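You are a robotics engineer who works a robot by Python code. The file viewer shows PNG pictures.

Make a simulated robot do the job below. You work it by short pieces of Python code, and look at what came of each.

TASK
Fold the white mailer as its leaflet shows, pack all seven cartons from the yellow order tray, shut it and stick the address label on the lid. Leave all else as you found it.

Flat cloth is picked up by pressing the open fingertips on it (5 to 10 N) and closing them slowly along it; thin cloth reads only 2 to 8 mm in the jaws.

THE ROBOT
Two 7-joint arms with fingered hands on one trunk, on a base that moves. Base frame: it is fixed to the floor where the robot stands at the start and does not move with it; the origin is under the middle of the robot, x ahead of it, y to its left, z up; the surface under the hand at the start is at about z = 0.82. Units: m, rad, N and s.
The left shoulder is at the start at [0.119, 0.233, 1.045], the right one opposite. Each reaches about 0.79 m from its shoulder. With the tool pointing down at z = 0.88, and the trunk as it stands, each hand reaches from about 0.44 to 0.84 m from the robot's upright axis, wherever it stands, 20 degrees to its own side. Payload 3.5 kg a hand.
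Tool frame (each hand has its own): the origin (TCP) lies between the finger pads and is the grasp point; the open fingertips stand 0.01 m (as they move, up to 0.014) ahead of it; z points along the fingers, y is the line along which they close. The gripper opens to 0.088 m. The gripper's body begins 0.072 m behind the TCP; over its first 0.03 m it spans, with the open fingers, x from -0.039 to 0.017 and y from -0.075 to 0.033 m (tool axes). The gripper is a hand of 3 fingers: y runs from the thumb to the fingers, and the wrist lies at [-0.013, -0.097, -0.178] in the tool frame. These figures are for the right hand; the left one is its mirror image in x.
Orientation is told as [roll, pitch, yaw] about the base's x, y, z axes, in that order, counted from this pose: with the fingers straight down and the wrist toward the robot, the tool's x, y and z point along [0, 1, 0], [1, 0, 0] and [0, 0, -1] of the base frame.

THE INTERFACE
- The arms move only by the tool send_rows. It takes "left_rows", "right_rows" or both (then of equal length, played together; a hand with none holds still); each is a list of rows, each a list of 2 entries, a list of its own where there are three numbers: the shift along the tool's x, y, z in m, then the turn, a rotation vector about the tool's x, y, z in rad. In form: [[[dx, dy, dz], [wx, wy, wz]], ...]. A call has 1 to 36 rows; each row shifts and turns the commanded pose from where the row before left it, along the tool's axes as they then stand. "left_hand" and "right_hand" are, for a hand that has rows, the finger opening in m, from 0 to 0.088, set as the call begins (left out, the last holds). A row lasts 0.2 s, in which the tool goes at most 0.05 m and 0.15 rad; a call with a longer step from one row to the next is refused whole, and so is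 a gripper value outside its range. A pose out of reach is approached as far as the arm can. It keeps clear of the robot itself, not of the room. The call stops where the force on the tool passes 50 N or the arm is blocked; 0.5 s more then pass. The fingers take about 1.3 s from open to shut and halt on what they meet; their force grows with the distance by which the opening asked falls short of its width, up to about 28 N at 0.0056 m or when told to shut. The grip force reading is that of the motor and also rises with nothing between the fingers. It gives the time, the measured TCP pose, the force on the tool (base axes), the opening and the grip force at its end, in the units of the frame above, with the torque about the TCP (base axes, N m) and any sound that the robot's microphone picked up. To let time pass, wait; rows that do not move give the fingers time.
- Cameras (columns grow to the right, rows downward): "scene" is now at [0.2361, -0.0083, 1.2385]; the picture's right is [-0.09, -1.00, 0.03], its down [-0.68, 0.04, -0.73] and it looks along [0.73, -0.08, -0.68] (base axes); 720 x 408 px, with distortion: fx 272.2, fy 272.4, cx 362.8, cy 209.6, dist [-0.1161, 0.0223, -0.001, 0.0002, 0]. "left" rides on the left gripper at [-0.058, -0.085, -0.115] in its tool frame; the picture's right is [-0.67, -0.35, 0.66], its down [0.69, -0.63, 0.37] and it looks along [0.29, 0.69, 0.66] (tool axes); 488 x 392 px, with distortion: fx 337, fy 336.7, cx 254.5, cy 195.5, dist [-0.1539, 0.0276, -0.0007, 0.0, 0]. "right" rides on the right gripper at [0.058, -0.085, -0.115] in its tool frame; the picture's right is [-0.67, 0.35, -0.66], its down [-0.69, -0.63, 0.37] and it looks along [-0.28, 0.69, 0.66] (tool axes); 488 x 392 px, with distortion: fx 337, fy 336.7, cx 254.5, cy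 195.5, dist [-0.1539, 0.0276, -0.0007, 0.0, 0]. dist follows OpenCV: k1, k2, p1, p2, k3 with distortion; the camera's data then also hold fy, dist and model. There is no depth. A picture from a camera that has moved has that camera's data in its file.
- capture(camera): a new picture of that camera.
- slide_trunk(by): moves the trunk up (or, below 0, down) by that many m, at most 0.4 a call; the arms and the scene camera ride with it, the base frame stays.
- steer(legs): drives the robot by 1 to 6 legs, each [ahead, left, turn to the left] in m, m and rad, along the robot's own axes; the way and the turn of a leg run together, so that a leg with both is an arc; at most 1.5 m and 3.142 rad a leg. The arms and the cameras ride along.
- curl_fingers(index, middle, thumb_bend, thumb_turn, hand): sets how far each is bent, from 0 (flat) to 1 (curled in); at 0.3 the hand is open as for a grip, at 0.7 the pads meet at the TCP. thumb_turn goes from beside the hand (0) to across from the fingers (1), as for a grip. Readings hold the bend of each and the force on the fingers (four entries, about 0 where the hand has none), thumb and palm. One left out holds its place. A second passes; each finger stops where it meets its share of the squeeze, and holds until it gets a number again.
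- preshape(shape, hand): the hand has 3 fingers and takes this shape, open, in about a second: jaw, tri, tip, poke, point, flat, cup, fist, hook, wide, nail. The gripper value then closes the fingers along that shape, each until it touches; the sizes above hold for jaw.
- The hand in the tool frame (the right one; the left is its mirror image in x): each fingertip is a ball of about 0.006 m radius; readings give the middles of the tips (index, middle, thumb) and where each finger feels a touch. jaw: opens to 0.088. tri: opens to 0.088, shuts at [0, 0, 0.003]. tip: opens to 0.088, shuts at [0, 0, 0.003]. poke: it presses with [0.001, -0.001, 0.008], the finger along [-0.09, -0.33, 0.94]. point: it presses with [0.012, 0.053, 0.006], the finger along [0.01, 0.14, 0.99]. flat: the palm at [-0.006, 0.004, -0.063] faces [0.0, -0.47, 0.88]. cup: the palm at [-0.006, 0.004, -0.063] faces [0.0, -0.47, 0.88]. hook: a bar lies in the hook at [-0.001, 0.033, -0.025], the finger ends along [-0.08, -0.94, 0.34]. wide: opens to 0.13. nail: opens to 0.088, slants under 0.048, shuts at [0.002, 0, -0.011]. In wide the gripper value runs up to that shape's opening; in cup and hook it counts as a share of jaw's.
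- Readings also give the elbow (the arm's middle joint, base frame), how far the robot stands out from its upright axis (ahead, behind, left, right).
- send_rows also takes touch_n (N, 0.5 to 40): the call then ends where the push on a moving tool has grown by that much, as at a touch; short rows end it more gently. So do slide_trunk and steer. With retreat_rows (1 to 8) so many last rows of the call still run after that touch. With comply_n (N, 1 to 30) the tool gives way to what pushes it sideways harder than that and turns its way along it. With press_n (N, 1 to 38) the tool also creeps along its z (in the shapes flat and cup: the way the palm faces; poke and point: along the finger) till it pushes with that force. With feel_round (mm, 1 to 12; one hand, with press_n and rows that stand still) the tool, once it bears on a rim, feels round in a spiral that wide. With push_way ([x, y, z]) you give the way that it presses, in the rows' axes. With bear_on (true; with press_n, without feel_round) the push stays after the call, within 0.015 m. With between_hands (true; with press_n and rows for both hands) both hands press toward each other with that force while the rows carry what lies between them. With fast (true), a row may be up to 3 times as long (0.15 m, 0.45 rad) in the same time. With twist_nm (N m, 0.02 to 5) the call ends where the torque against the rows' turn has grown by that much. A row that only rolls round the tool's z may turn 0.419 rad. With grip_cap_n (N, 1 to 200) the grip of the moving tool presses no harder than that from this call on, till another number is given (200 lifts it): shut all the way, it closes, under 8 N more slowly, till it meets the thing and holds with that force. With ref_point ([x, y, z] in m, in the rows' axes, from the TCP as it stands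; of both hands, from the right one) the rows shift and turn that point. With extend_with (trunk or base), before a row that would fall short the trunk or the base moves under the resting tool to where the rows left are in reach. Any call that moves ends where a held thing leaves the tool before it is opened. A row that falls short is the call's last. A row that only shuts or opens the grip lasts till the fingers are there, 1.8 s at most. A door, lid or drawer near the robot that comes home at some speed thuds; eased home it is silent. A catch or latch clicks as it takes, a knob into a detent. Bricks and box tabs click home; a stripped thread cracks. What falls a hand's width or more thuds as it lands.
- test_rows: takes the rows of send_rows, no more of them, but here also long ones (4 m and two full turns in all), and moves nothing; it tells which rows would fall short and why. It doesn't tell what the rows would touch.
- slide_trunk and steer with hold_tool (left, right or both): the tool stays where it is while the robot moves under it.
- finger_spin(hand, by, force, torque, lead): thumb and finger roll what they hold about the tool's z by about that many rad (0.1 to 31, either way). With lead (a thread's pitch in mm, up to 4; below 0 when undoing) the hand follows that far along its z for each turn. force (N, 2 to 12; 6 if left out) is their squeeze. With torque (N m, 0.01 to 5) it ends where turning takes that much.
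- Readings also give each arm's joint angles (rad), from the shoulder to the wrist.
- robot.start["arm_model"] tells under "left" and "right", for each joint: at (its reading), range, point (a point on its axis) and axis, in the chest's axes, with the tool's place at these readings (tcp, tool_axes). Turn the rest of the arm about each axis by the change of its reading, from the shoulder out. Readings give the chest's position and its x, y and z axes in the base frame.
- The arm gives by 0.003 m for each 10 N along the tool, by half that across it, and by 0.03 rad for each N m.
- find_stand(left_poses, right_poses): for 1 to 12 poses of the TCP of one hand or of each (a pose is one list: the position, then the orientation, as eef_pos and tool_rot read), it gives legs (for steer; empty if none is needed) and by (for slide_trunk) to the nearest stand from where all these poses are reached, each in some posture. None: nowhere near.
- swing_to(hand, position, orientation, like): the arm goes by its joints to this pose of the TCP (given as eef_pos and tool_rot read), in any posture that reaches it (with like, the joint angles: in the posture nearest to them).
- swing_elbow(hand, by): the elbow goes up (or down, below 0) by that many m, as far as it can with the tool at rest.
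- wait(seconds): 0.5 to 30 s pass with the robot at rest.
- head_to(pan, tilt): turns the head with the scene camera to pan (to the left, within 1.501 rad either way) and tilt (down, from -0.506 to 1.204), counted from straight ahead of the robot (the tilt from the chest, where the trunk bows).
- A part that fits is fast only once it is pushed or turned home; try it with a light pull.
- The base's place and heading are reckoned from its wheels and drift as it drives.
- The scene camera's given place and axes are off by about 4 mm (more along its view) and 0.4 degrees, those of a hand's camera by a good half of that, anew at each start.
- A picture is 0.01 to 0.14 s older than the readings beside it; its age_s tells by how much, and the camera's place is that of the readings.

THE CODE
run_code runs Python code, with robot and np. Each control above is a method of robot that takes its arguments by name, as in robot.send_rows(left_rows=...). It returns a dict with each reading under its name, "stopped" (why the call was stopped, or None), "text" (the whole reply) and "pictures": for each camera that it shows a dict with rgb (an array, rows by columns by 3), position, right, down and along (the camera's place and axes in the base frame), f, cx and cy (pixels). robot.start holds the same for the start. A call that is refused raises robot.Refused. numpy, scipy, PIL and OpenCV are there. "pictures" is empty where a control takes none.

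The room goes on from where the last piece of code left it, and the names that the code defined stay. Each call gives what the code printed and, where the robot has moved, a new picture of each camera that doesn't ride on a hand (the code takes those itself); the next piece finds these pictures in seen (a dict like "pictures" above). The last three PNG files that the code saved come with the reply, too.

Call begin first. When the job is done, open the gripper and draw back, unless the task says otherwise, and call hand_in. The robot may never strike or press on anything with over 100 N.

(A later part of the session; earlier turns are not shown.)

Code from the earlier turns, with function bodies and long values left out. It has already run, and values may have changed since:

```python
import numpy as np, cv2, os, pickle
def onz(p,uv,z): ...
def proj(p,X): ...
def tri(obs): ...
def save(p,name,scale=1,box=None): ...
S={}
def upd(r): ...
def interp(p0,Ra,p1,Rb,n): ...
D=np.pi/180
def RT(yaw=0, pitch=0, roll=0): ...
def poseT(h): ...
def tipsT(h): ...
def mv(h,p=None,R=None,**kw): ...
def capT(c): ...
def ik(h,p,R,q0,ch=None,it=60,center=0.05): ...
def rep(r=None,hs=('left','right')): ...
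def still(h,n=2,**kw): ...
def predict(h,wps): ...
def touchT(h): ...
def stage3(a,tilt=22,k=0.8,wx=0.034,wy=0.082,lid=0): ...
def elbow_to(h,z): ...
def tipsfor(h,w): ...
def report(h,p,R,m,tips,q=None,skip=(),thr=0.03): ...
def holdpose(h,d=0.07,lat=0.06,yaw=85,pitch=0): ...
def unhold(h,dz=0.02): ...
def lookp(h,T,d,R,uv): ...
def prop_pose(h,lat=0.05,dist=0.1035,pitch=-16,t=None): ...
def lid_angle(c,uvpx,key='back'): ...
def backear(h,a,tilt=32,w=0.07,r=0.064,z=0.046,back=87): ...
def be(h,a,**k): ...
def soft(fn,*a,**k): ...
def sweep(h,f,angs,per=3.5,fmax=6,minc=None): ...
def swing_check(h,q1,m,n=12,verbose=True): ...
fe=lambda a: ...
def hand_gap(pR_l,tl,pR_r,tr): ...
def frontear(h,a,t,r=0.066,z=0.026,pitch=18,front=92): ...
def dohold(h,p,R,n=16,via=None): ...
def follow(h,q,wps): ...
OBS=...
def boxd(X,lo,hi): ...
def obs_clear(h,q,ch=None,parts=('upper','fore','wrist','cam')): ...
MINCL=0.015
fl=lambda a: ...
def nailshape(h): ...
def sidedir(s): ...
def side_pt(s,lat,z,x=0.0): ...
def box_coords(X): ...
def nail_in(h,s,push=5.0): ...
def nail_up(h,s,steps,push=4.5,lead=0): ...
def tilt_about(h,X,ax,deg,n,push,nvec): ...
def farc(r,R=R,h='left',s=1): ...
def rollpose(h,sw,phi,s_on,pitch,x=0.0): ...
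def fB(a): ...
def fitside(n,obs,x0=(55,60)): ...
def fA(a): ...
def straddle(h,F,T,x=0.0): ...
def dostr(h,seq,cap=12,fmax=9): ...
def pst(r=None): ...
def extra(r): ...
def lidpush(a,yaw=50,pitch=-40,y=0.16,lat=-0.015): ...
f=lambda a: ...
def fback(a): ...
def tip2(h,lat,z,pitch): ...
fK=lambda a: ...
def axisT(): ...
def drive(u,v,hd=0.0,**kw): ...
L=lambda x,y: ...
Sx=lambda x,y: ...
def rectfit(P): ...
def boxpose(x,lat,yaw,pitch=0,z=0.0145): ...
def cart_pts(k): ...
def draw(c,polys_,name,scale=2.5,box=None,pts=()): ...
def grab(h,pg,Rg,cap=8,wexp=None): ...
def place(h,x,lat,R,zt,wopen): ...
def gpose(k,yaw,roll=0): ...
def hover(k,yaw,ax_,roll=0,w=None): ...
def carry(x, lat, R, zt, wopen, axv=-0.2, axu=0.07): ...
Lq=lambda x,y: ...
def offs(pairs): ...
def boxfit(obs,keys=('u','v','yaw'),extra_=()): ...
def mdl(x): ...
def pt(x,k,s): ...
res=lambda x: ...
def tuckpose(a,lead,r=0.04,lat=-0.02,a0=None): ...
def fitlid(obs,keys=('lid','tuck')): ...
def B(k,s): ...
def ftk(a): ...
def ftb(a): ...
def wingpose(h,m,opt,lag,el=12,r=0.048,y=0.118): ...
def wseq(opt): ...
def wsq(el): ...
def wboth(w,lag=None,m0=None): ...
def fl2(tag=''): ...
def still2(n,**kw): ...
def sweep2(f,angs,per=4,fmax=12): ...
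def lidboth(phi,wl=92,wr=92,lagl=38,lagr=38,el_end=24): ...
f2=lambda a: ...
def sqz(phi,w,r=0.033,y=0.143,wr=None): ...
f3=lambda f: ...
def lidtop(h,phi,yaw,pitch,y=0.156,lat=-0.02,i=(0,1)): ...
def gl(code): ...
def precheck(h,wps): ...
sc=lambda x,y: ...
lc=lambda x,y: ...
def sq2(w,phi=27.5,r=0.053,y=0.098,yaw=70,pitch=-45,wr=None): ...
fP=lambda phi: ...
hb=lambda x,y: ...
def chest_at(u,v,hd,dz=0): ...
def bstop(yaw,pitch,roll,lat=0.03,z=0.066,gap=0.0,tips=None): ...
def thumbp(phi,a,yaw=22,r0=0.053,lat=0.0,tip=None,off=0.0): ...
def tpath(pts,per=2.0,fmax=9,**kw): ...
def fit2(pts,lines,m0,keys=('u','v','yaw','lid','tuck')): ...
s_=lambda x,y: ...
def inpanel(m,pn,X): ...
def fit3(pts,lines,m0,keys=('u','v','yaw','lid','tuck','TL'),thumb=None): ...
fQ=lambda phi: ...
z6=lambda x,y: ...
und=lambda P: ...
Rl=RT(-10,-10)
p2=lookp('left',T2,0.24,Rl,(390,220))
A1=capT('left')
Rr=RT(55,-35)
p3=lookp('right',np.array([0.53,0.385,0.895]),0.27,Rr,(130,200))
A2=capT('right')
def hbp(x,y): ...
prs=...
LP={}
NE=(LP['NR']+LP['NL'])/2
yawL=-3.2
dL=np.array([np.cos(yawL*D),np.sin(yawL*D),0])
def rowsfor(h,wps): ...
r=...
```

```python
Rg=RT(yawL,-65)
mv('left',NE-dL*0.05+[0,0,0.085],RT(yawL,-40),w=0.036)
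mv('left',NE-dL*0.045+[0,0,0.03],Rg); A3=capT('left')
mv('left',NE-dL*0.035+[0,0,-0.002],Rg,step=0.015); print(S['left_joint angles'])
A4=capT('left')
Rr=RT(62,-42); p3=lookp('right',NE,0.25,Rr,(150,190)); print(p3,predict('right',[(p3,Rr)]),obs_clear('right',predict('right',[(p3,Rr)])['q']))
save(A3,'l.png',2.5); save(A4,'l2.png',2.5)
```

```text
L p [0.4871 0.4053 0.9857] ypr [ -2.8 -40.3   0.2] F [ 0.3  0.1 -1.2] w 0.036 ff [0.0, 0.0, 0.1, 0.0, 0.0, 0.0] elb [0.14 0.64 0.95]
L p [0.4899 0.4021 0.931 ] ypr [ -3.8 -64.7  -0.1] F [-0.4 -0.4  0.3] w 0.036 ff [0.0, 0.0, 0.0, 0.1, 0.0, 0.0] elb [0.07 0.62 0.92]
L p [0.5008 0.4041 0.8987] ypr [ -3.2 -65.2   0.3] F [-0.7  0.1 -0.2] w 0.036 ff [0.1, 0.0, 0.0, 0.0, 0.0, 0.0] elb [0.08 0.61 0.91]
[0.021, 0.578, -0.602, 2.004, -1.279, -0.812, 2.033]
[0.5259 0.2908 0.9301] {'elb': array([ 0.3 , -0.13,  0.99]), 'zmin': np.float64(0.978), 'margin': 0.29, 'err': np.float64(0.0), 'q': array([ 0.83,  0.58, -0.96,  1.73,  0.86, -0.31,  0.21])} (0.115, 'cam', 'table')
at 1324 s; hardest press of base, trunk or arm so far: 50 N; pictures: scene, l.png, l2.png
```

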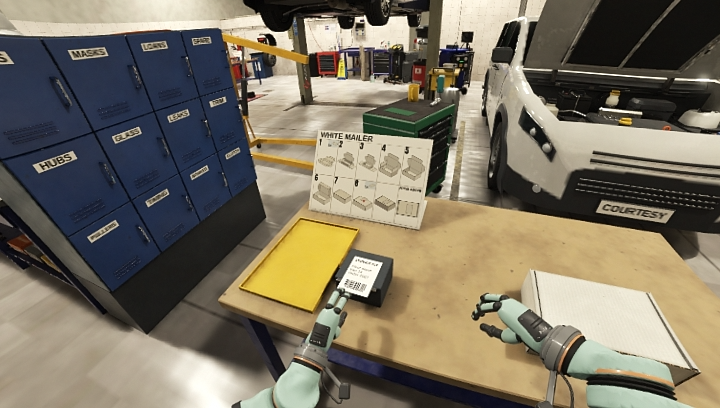

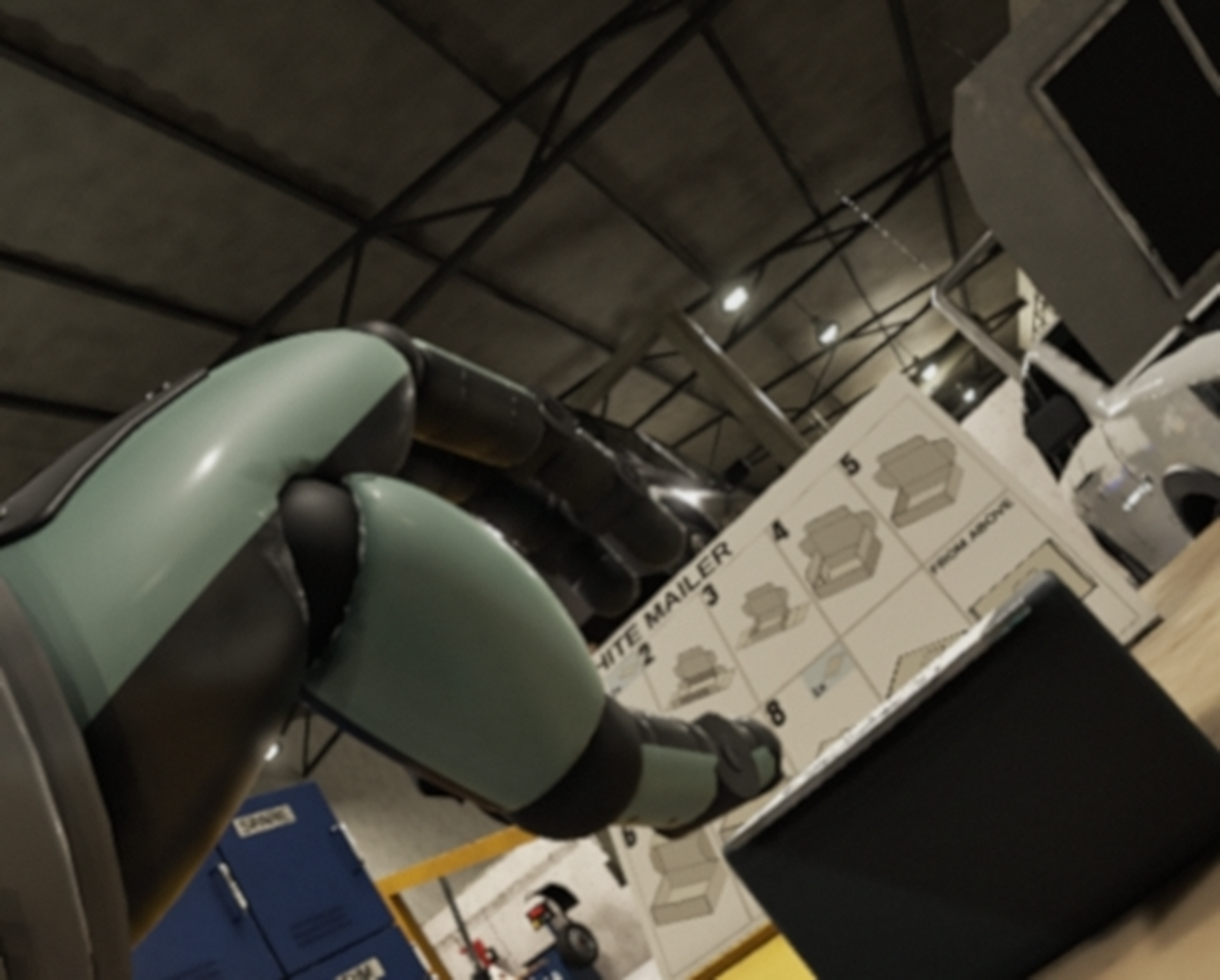

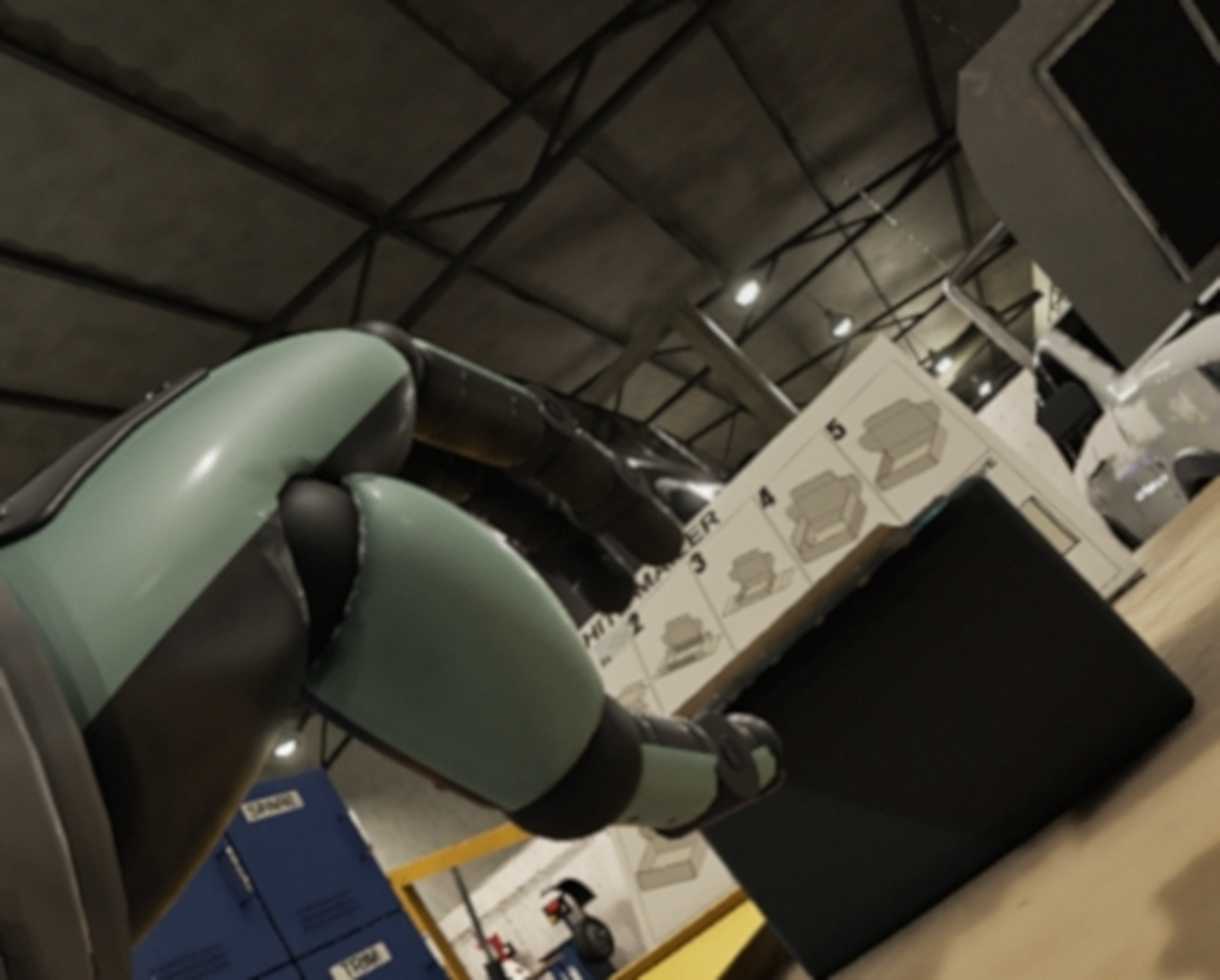

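```python
mv('right',p3+[0,-0.03,0.03],Rr,quiet=True); mv('right',p3,Rr)
A5=capT('right')
print(A3['position'],A4['position'])
quad=[LP[k] for k in('NL','NR','FR','FL')]
for cc,nm in((A3,'a3'),(A4,'a4'),(A5,'a5')): print(nm,[(proj(cc,X)*2.5).round(0) for X in quad])
draw(A4,[],'l.png',7,(250,170,410,310),pts=quad); draw(A3,[],'l2.png',7,(280,210,440,350),pts=quad); draw(A5,[],'r.png',5,(20,90,270,290),pts=quad+list(tipsT('left')))
```

```text
R p [0.5248 0.2898 0.9305] ypr [ 62.5 -42.1  -0.3] F [-0.7 -0.2 -0.8] w 0.008 ff [0.0, 0.1, 0.0, 0.0, 0.0, 0.0] elb [ 0.3  -0.13  0.99]
[0.3439 0.3525 0.9016] [0.3562 0.3526 0.8691]
a3 [array([707., 819.]), array([955., 627.]), array([975., 593.]), array([811., 723.])]
a4 [array([623., 714.]), array([862., 504.]), array([922., 512.]), array([761., 650.])]
a5 [array([351., 422.]), array([401., 551.]), array([633., 697.]), array([557., 573.])]
at 1327 s; hardest press of base, trunk or arm so far: 50 N; pictures: scene, l.png, l2.png, r.png
```

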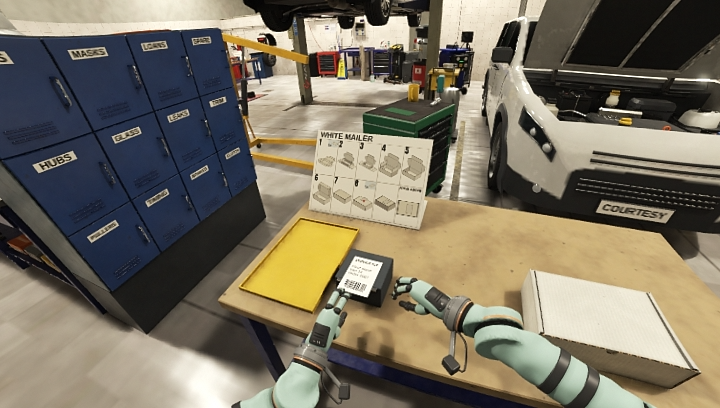

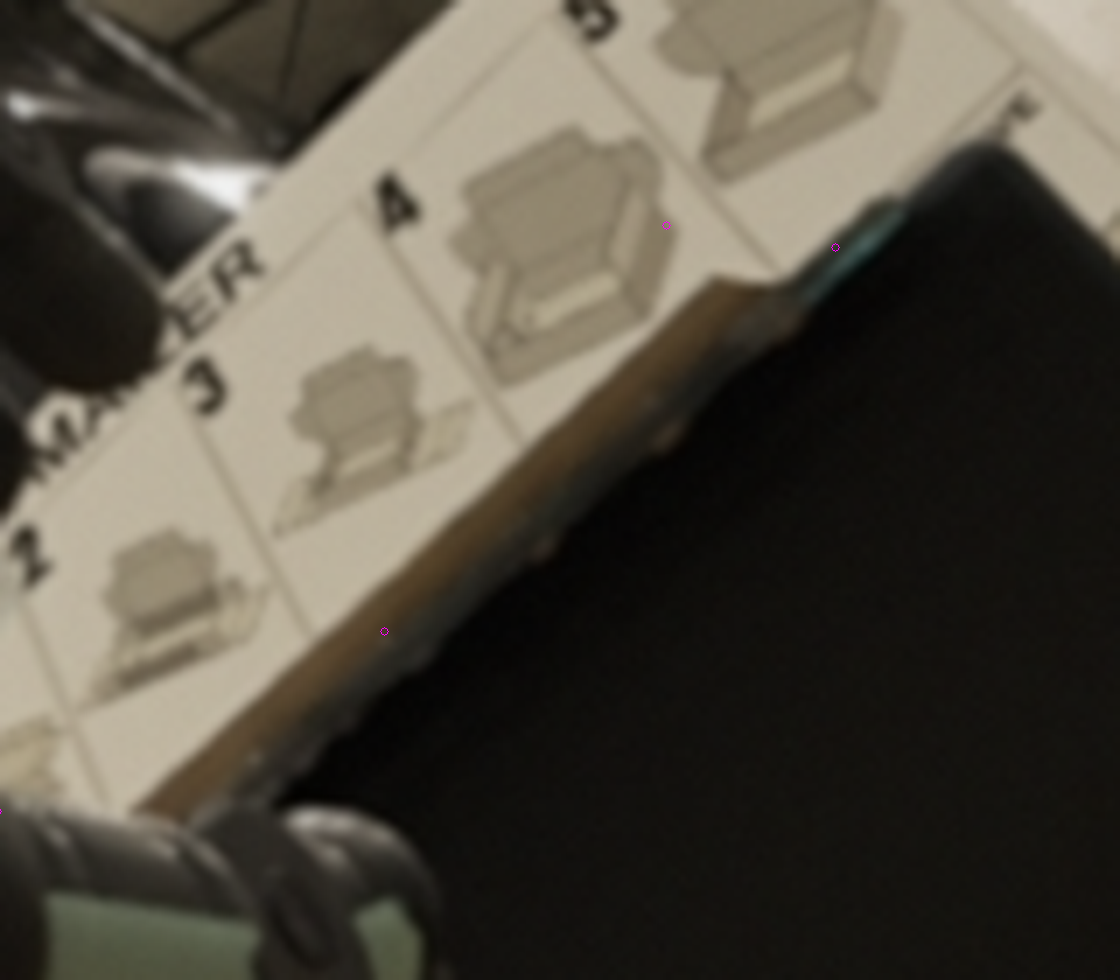

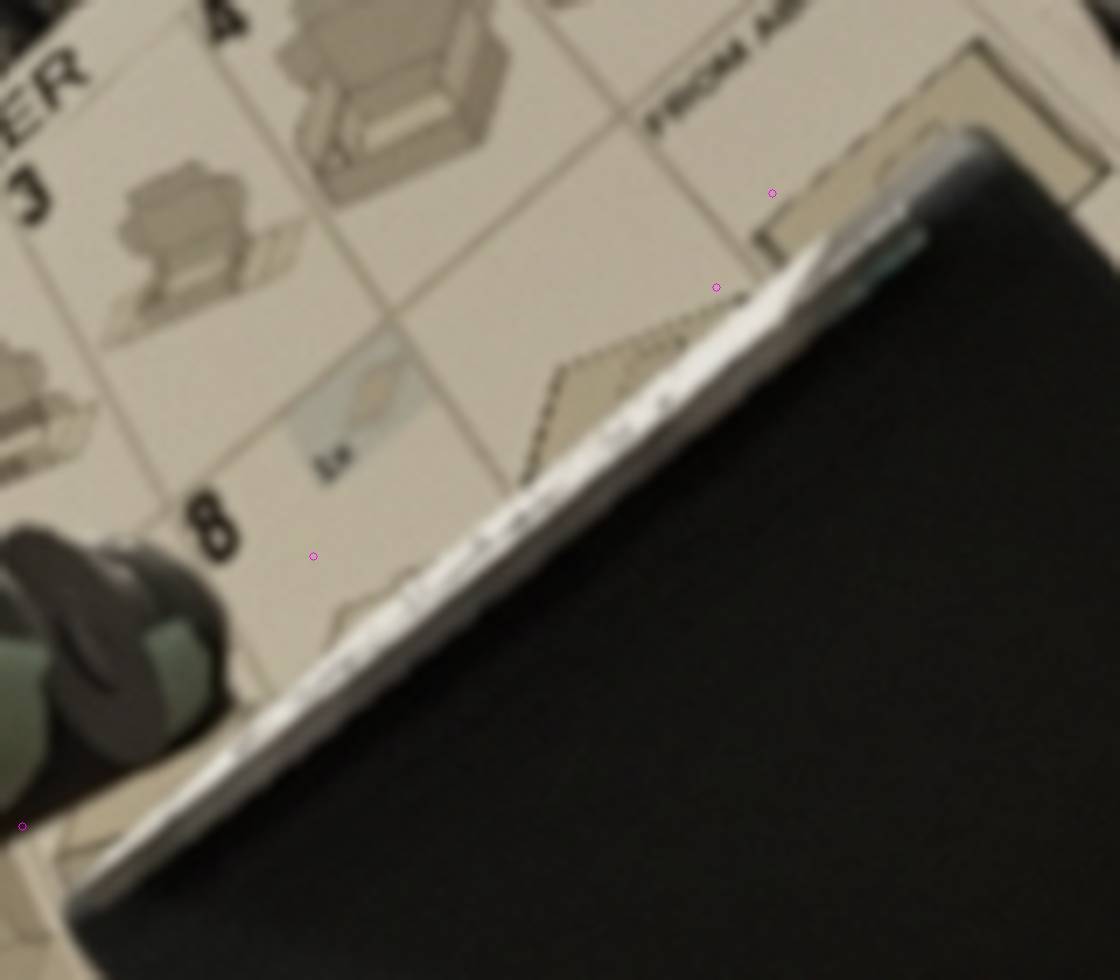

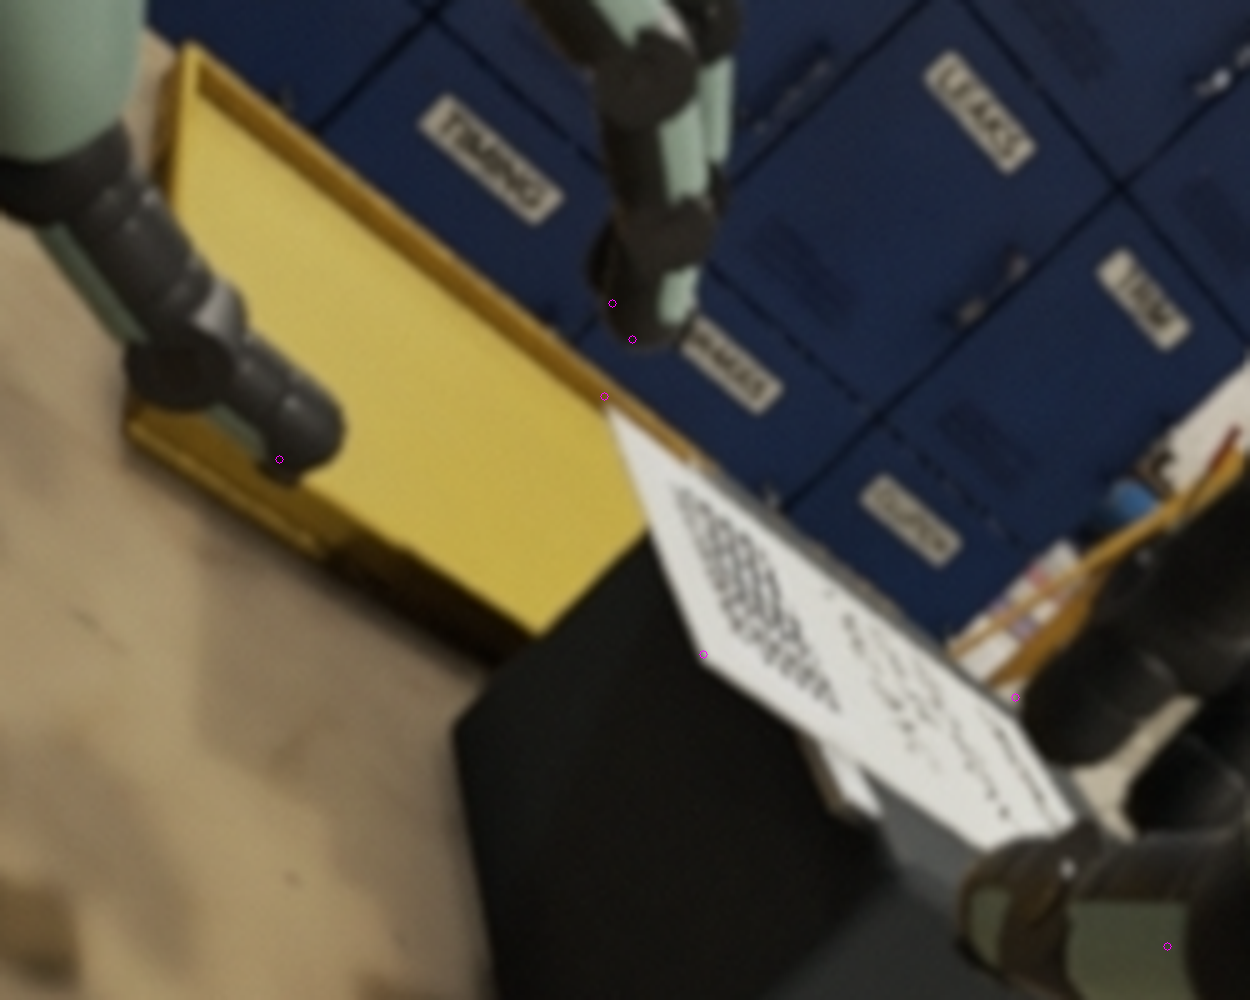

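```python
zz=lambda x,y,x0,y0,s:((x+.5)/s-.5+x0,(y+.5)/s-.5+y0)
o1={'NR':zz(886,571,270,110,6),'FR':zz(381,205,270,110,6),'FL':zz(61,575,270,110,6),'NL':zz(424,1060,270,110,6)}
r=tri([(A1,o1['NR']),(A3,zz(782,318,280,210,7)),(A4,zz(716,277,250,170,7))]); print(r)
r2=tri([(A1,o1['FR']),(A3,zz(826,240,280,210,7))]); print(r2)
for z_ in (0.894,0.896):
    Q={k:np.array(onz(A1,v,z_)) for k,v in o1.items()}; print(z_,{k:v.round(4) for k,v in Q.items()},np.linalg.norm(Q['FL']-Q['NL']).round(4),np.linalg.norm(Q['NR']-Q['NL']).round(4))
# how well the left camera predicts its own fingertips
draw(A4,[],'l.png',5,(200,180,340,340),pts=list(tipsT('left')))
```

```text
(array([0.5368, 0.3635, 0.8951]), [0.3140528886098896, 2.165483509176643, 1.8283683125513583])
(array([0.6514, 0.3574, 0.8951]), [0.595053346517221, 0.6444744309003777])
0.894 {'NR': array([0.5376, 0.3636, 0.894 ]), 'FR': array([0.653 , 0.3566, 0.894 ]), 'FL': array([0.6574, 0.4343, 0.894 ]), 'NL': array([0.5418, 0.4404, 0.894 ])} 0.1158 0.0769
0.896 {'NR': array([0.5361, 0.3639, 0.896 ]), 'FR': array([0.6503, 0.357 , 0.896 ]), 'FL': array([0.6548, 0.4339, 0.896 ]), 'NL': array([0.5403, 0.4399, 0.896 ])} 0.1146 0.0761
at 1327 s; hardest press of base, trunk or arm so far: 50 N; pictures: l.png
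```

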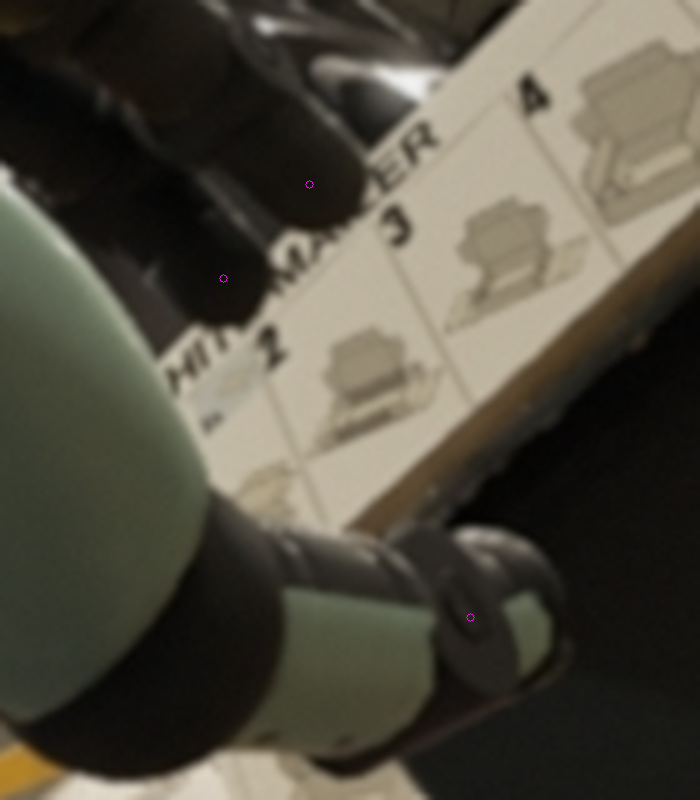

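```python
NE=np.array([0.5389,0.402,0.895]); yawL=-3.3; dL=np.array([np.cos(yawL*D),np.sin(yawL*D),0])
Rg=RT(yawL,-68); pg=NE+dL*0.0145-Rg@np.array([0,0,0.003])
print(MINCL,pg)
OBS['printer']=([0.566,0.338,0.82],[0.69,0.462,0.896])
mv('left',pg-dL*0.03,Rg,step=0.01,w=0.028)
mv('left',pg,Rg,step=0.005)
print([(round((t-NE)@dL,4),round(t[1]-NE[1],4),round(t[2]-NE[2],4)) for t in tipsT('left')],obs_clear('left',np.array(S['left_joint angles'])))
A6=capT('right'); A7=capT('left'); save(A6,'r.png',5,(20,90,270,290)); save(A7,'l.png',4,(190,130,460,360))
```

```text
0.015 [0.5506 0.4013 0.8961]
L p [0.5218 0.4034 0.8954] ypr [ -2.8 -67.7  -0.7] F [-0.2 -0.5  0.5] w 0.0278 ff [0.0, 0.0, 0.2, 0.1, 0.0, 0.0] elb [0.09 0.6  0.91]
L p [0.5497 0.4008 0.8977] ypr [ -3.2 -68.2  -0.3] F [-1.2  0.2  0.4] w 0.0279 ff [0.1, 0.0, 0.0, 0.0, 0.1, 0.0] elb [0.12 0.6  0.91]
[(np.float64(0.022), np.float64(-0.0062), np.float64(0.0197)), (np.float64(0.021), np.float64(0.0066), np.float64(0.0199)), (np.float64(0.0042), np.float64(-0.0015), np.float64(-0.0178))] (0.022, 'cam', 'table')
at 1331 s; hardest press of base, trunk or arm so far: 50 N; pictures: scene, r.png, l.png
```

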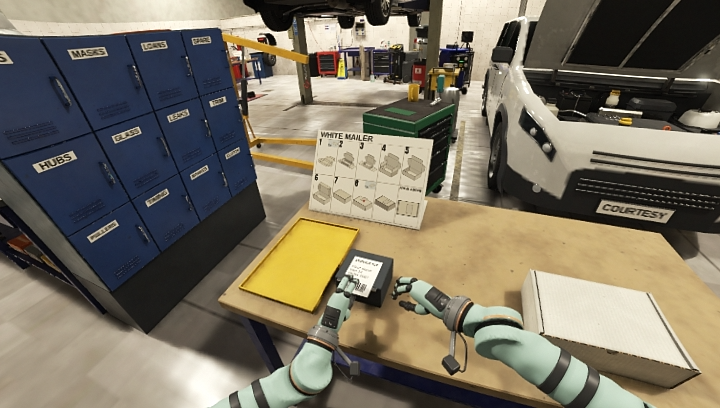

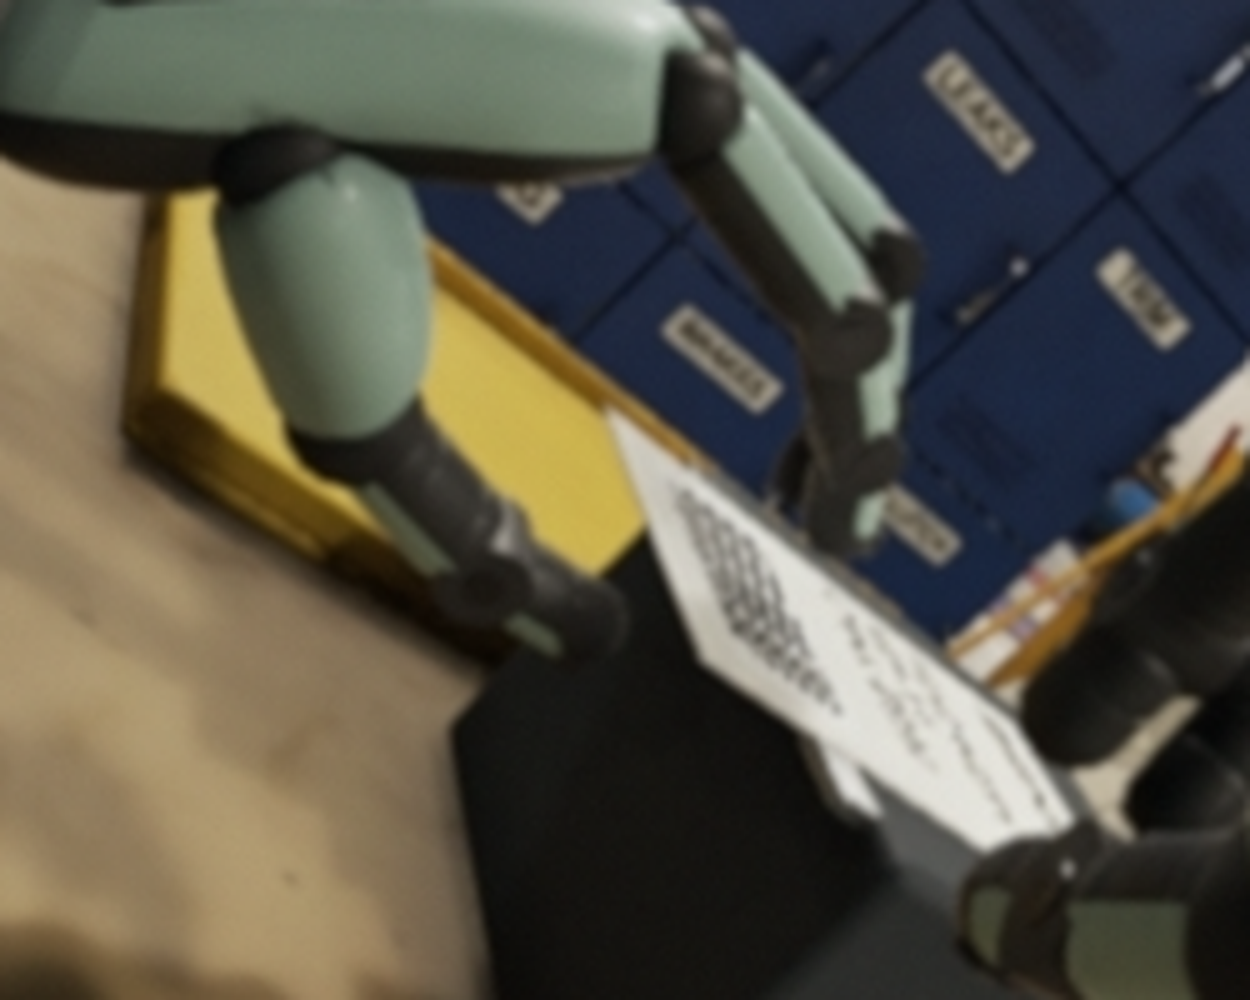

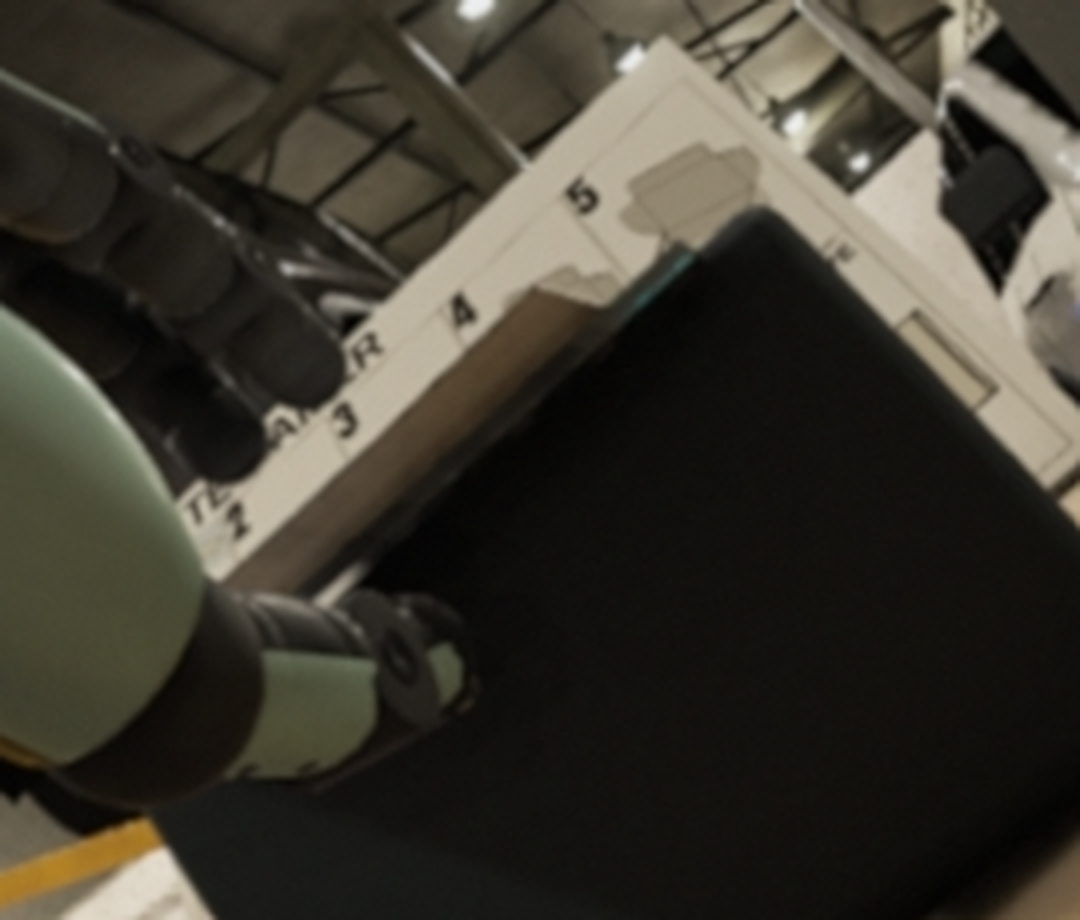

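```python
mv('left',pg+dL*0.002-[0,0,0.0005],Rg,step=0.002,quiet=True)
still('left',n=4,w=0.010)
print([(round((t-NE)@dL,4),round(t[1]-NE[1],4),round(t[2]-NE[2],4)) for t in tipsT('left')],S['left_finger forces'])
A6=capT('right'); save(A6,'r0.png',5,(60,130,270,290))
r=still('left',n=8,w=0.0,grip_cap_n=6); rep()
print([(round((t-NE)@dL,4),round(t[1]-NE[1],4),round(t[2]-NE[2],4)) for t in tipsT('left')],touchT('left'),S['left_grasp_force'])
A6=capT('right'); A7=capT('left'); save(A6,'r.png',5,(60,130,270,290)); save(A7,'l.png',4,(190,130,460,360))
```

```text
[(np.float64(0.024), np.float64(-0.0059), np.float64(0.016)), (np.float64(0.0229), np.float64(0.0069), np.float64(0.0163)), (np.float64(0.0061), np.float64(-0.0014), np.float64(-0.0214))] [0.0, 0.0, 0.0, 0.0, 0.0, 0.1]
L p [0.5516 0.4009 0.8941] ypr [ -2.6 -68.1  -0.4] F [-0.2  0.2 -0.7] w 0.0279 ff [0.0, 0.0, 0.0, 0.1, 0.1, 0.0] elb [0.12 0.59 0.91]
R p [0.5251 0.2899 0.9306] ypr [ 62.6 -42.1  -0.4] F [ 0.1 -0.3  0.4] w 0.008 ff [0.0, 0.1, 0.1, 0.0, 0.0, 0.1] elb [ 0.3  -0.13  0.99]
[(np.float64(0.024), np.float64(-0.0059), np.float64(0.016)), (np.float64(0.0229), np.float64(0.0069), np.float64(0.0163)), (np.float64(0.0061), np.float64(-0.0014), np.float64(-0.0214))] [] 0.1
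at 1334 s; hardest press of base, trunk or arm so far: 50 N; pictures: scene, r0.png, r.png, l.png
```

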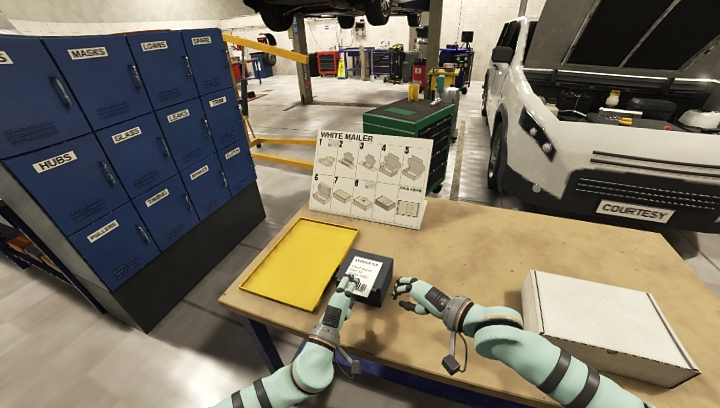

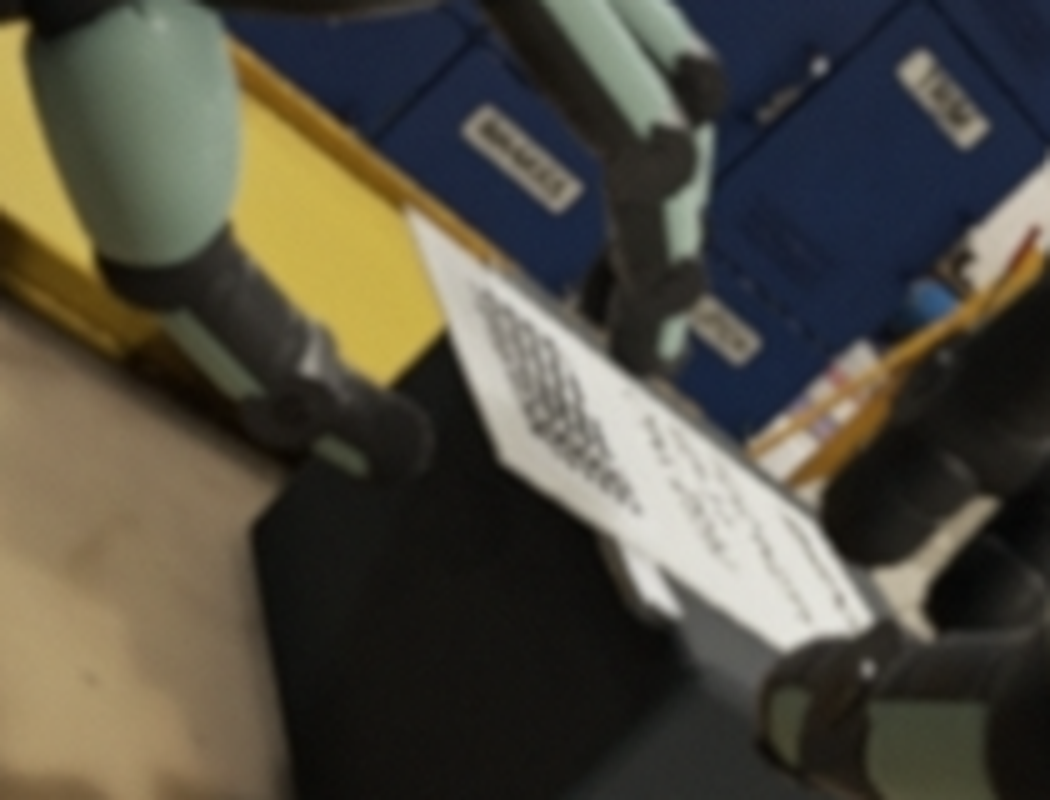

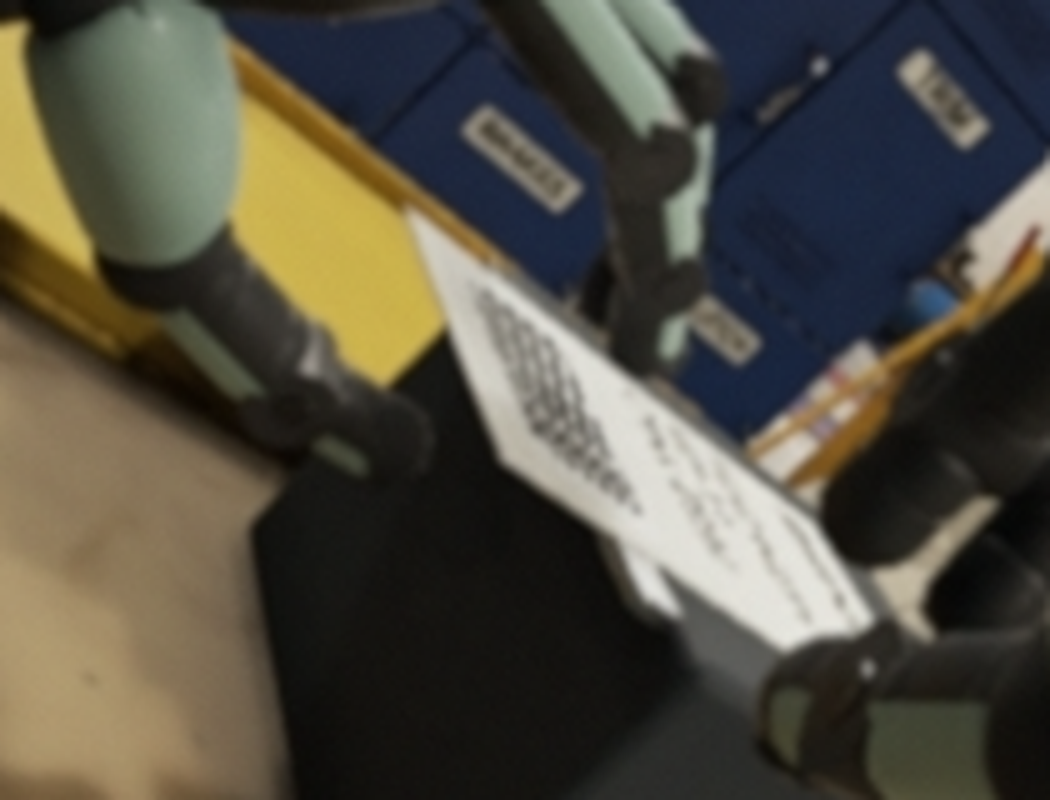

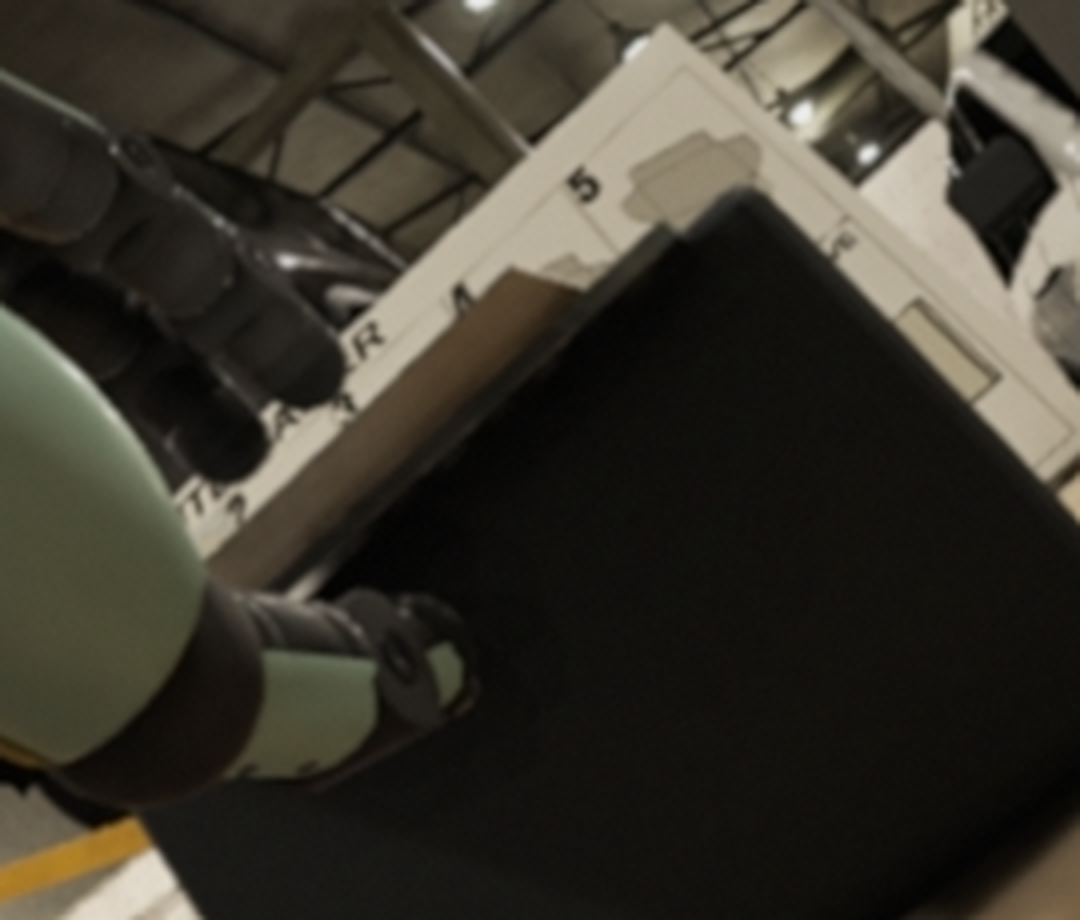

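```python
def grip(h,w,n=6,**kw):
    return upd(robot.send_rows(**{h+'_rows':[[[0,0,0],[0,0,0]]]*n,h+'_hand':w},**kw))
def relpos(): return [tuple(np.round([(t-NE)@dL,t[1]-NE[1],t[2]-NE[2]],4).tolist()) for t in tipsT('left')]
grip('left',0.012,n=4,grip_cap_n=6); print(relpos())
mid=(tipsT('left')[:2].mean(0)+tipsT('left')[2])/2; dz=NE[2]+0.0005-mid[2]; print(dz)
p_,R_=poseT('left'); upd(robot.send_rows(left_rows=[[(R_.T@np.array([0,0,dz/2])).tolist(),[0,0,0]]]*2+[[[0,0,0],[0,0,0]]]*2))
print(relpos(),S['left_gripper_width'],S['left_finger forces'])
A6=capT('right'); save(A6,'r0.png',5,(60,130,270,290))
```

```text
[(0.0206, -0.0068, 0.0087), (0.02, 0.0073, 0.009), (0.0104, -0.0012, -0.014)]
0.0030744747368495196
[(0.0206, -0.0063, 0.0115), (0.02, 0.0078, 0.0118), (0.0107, -0.0003, -0.0104)] 0.0116 [0.0, 0.0, 0.0, 0.0, 0.0, 0.1]
at 1336 s; hardest press of base, trunk or arm so far: 50 N; pictures: scene, r0.png
```

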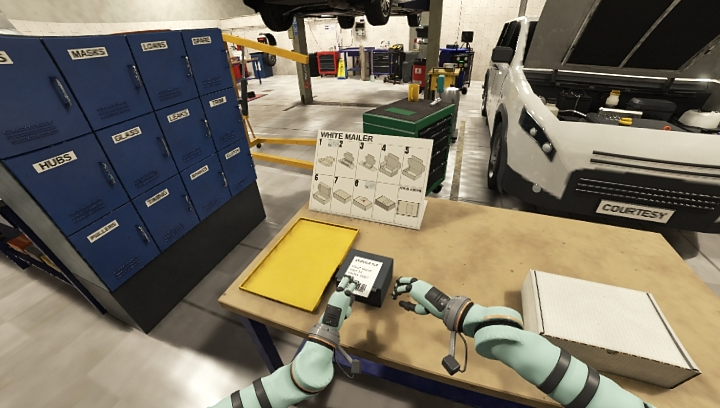

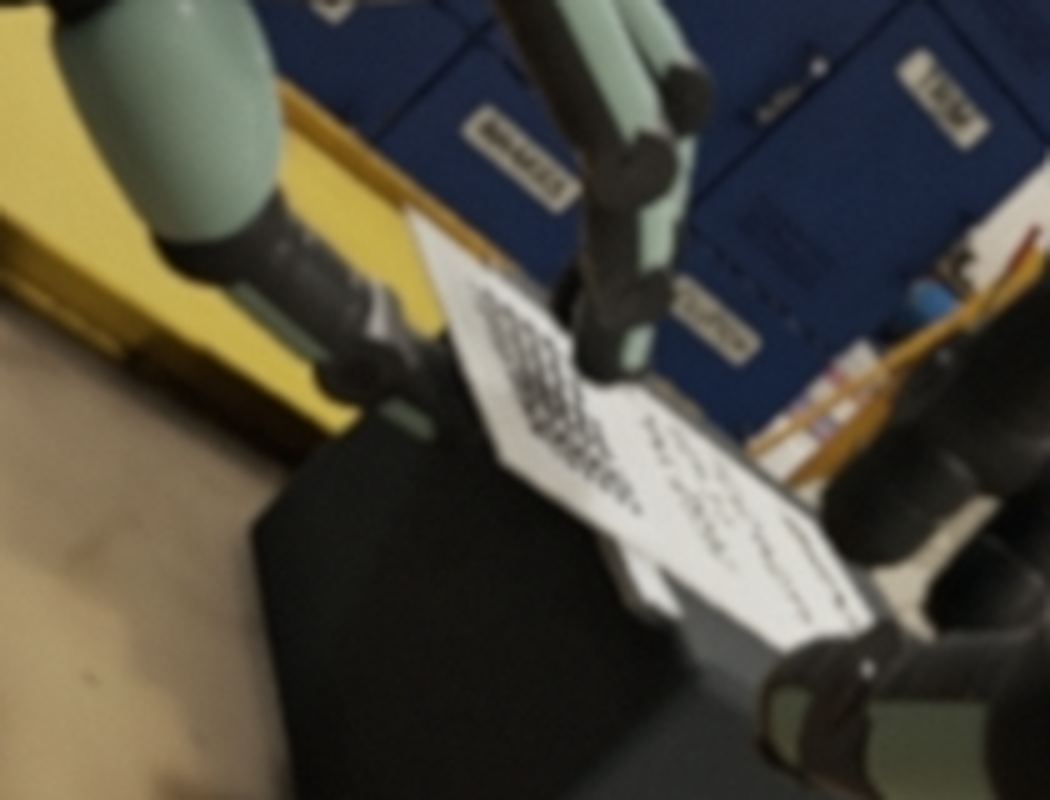

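```python
r=grip('left',0.0,n=8,grip_cap_n=6); rep(); print(r['stopped'],extra(r))
print(relpos(),S['left_grasp_force'],S['left_fingertips'])
A6=capT('right'); A7=capT('left'); save(A6,'r.png',5,(60,130,270,290)); save(A7,'l.png',4,(190,130,460,360))
```

```text
L p [0.5516 0.4014 0.8973] ypr [ -2.5 -68.2  -0.3] F [0.5 0.1 0.7] w 0.0 ff [4.8, 1.8, 0.0, 0.0, 6.0, 0.0] elb [0.12 0.59 0.91]
R p [0.525  0.2899 0.9307] ypr [ 62.6 -42.1  -0.4] F [-0.3  0.1  0.5] w 0.008 ff [0.0, 0.0, 0.0, 0.1, 0.0, 0.0] elb [ 0.3  -0.13  0.99]
None []
[(0.0187, -0.0058, 0.006), (0.0175, 0.0086, 0.0066), (0.013, -0.0007, -0.0031)] 6.2 [[-0.005, 0.0056, 0.0042], [0.0094, 0.0058, 0.003], [-0.0001, -0.0049, 0.0023]]
at 1339 s; hardest press of base, trunk or arm so far: 50 N; pictures: scene, r.png, l.png
```

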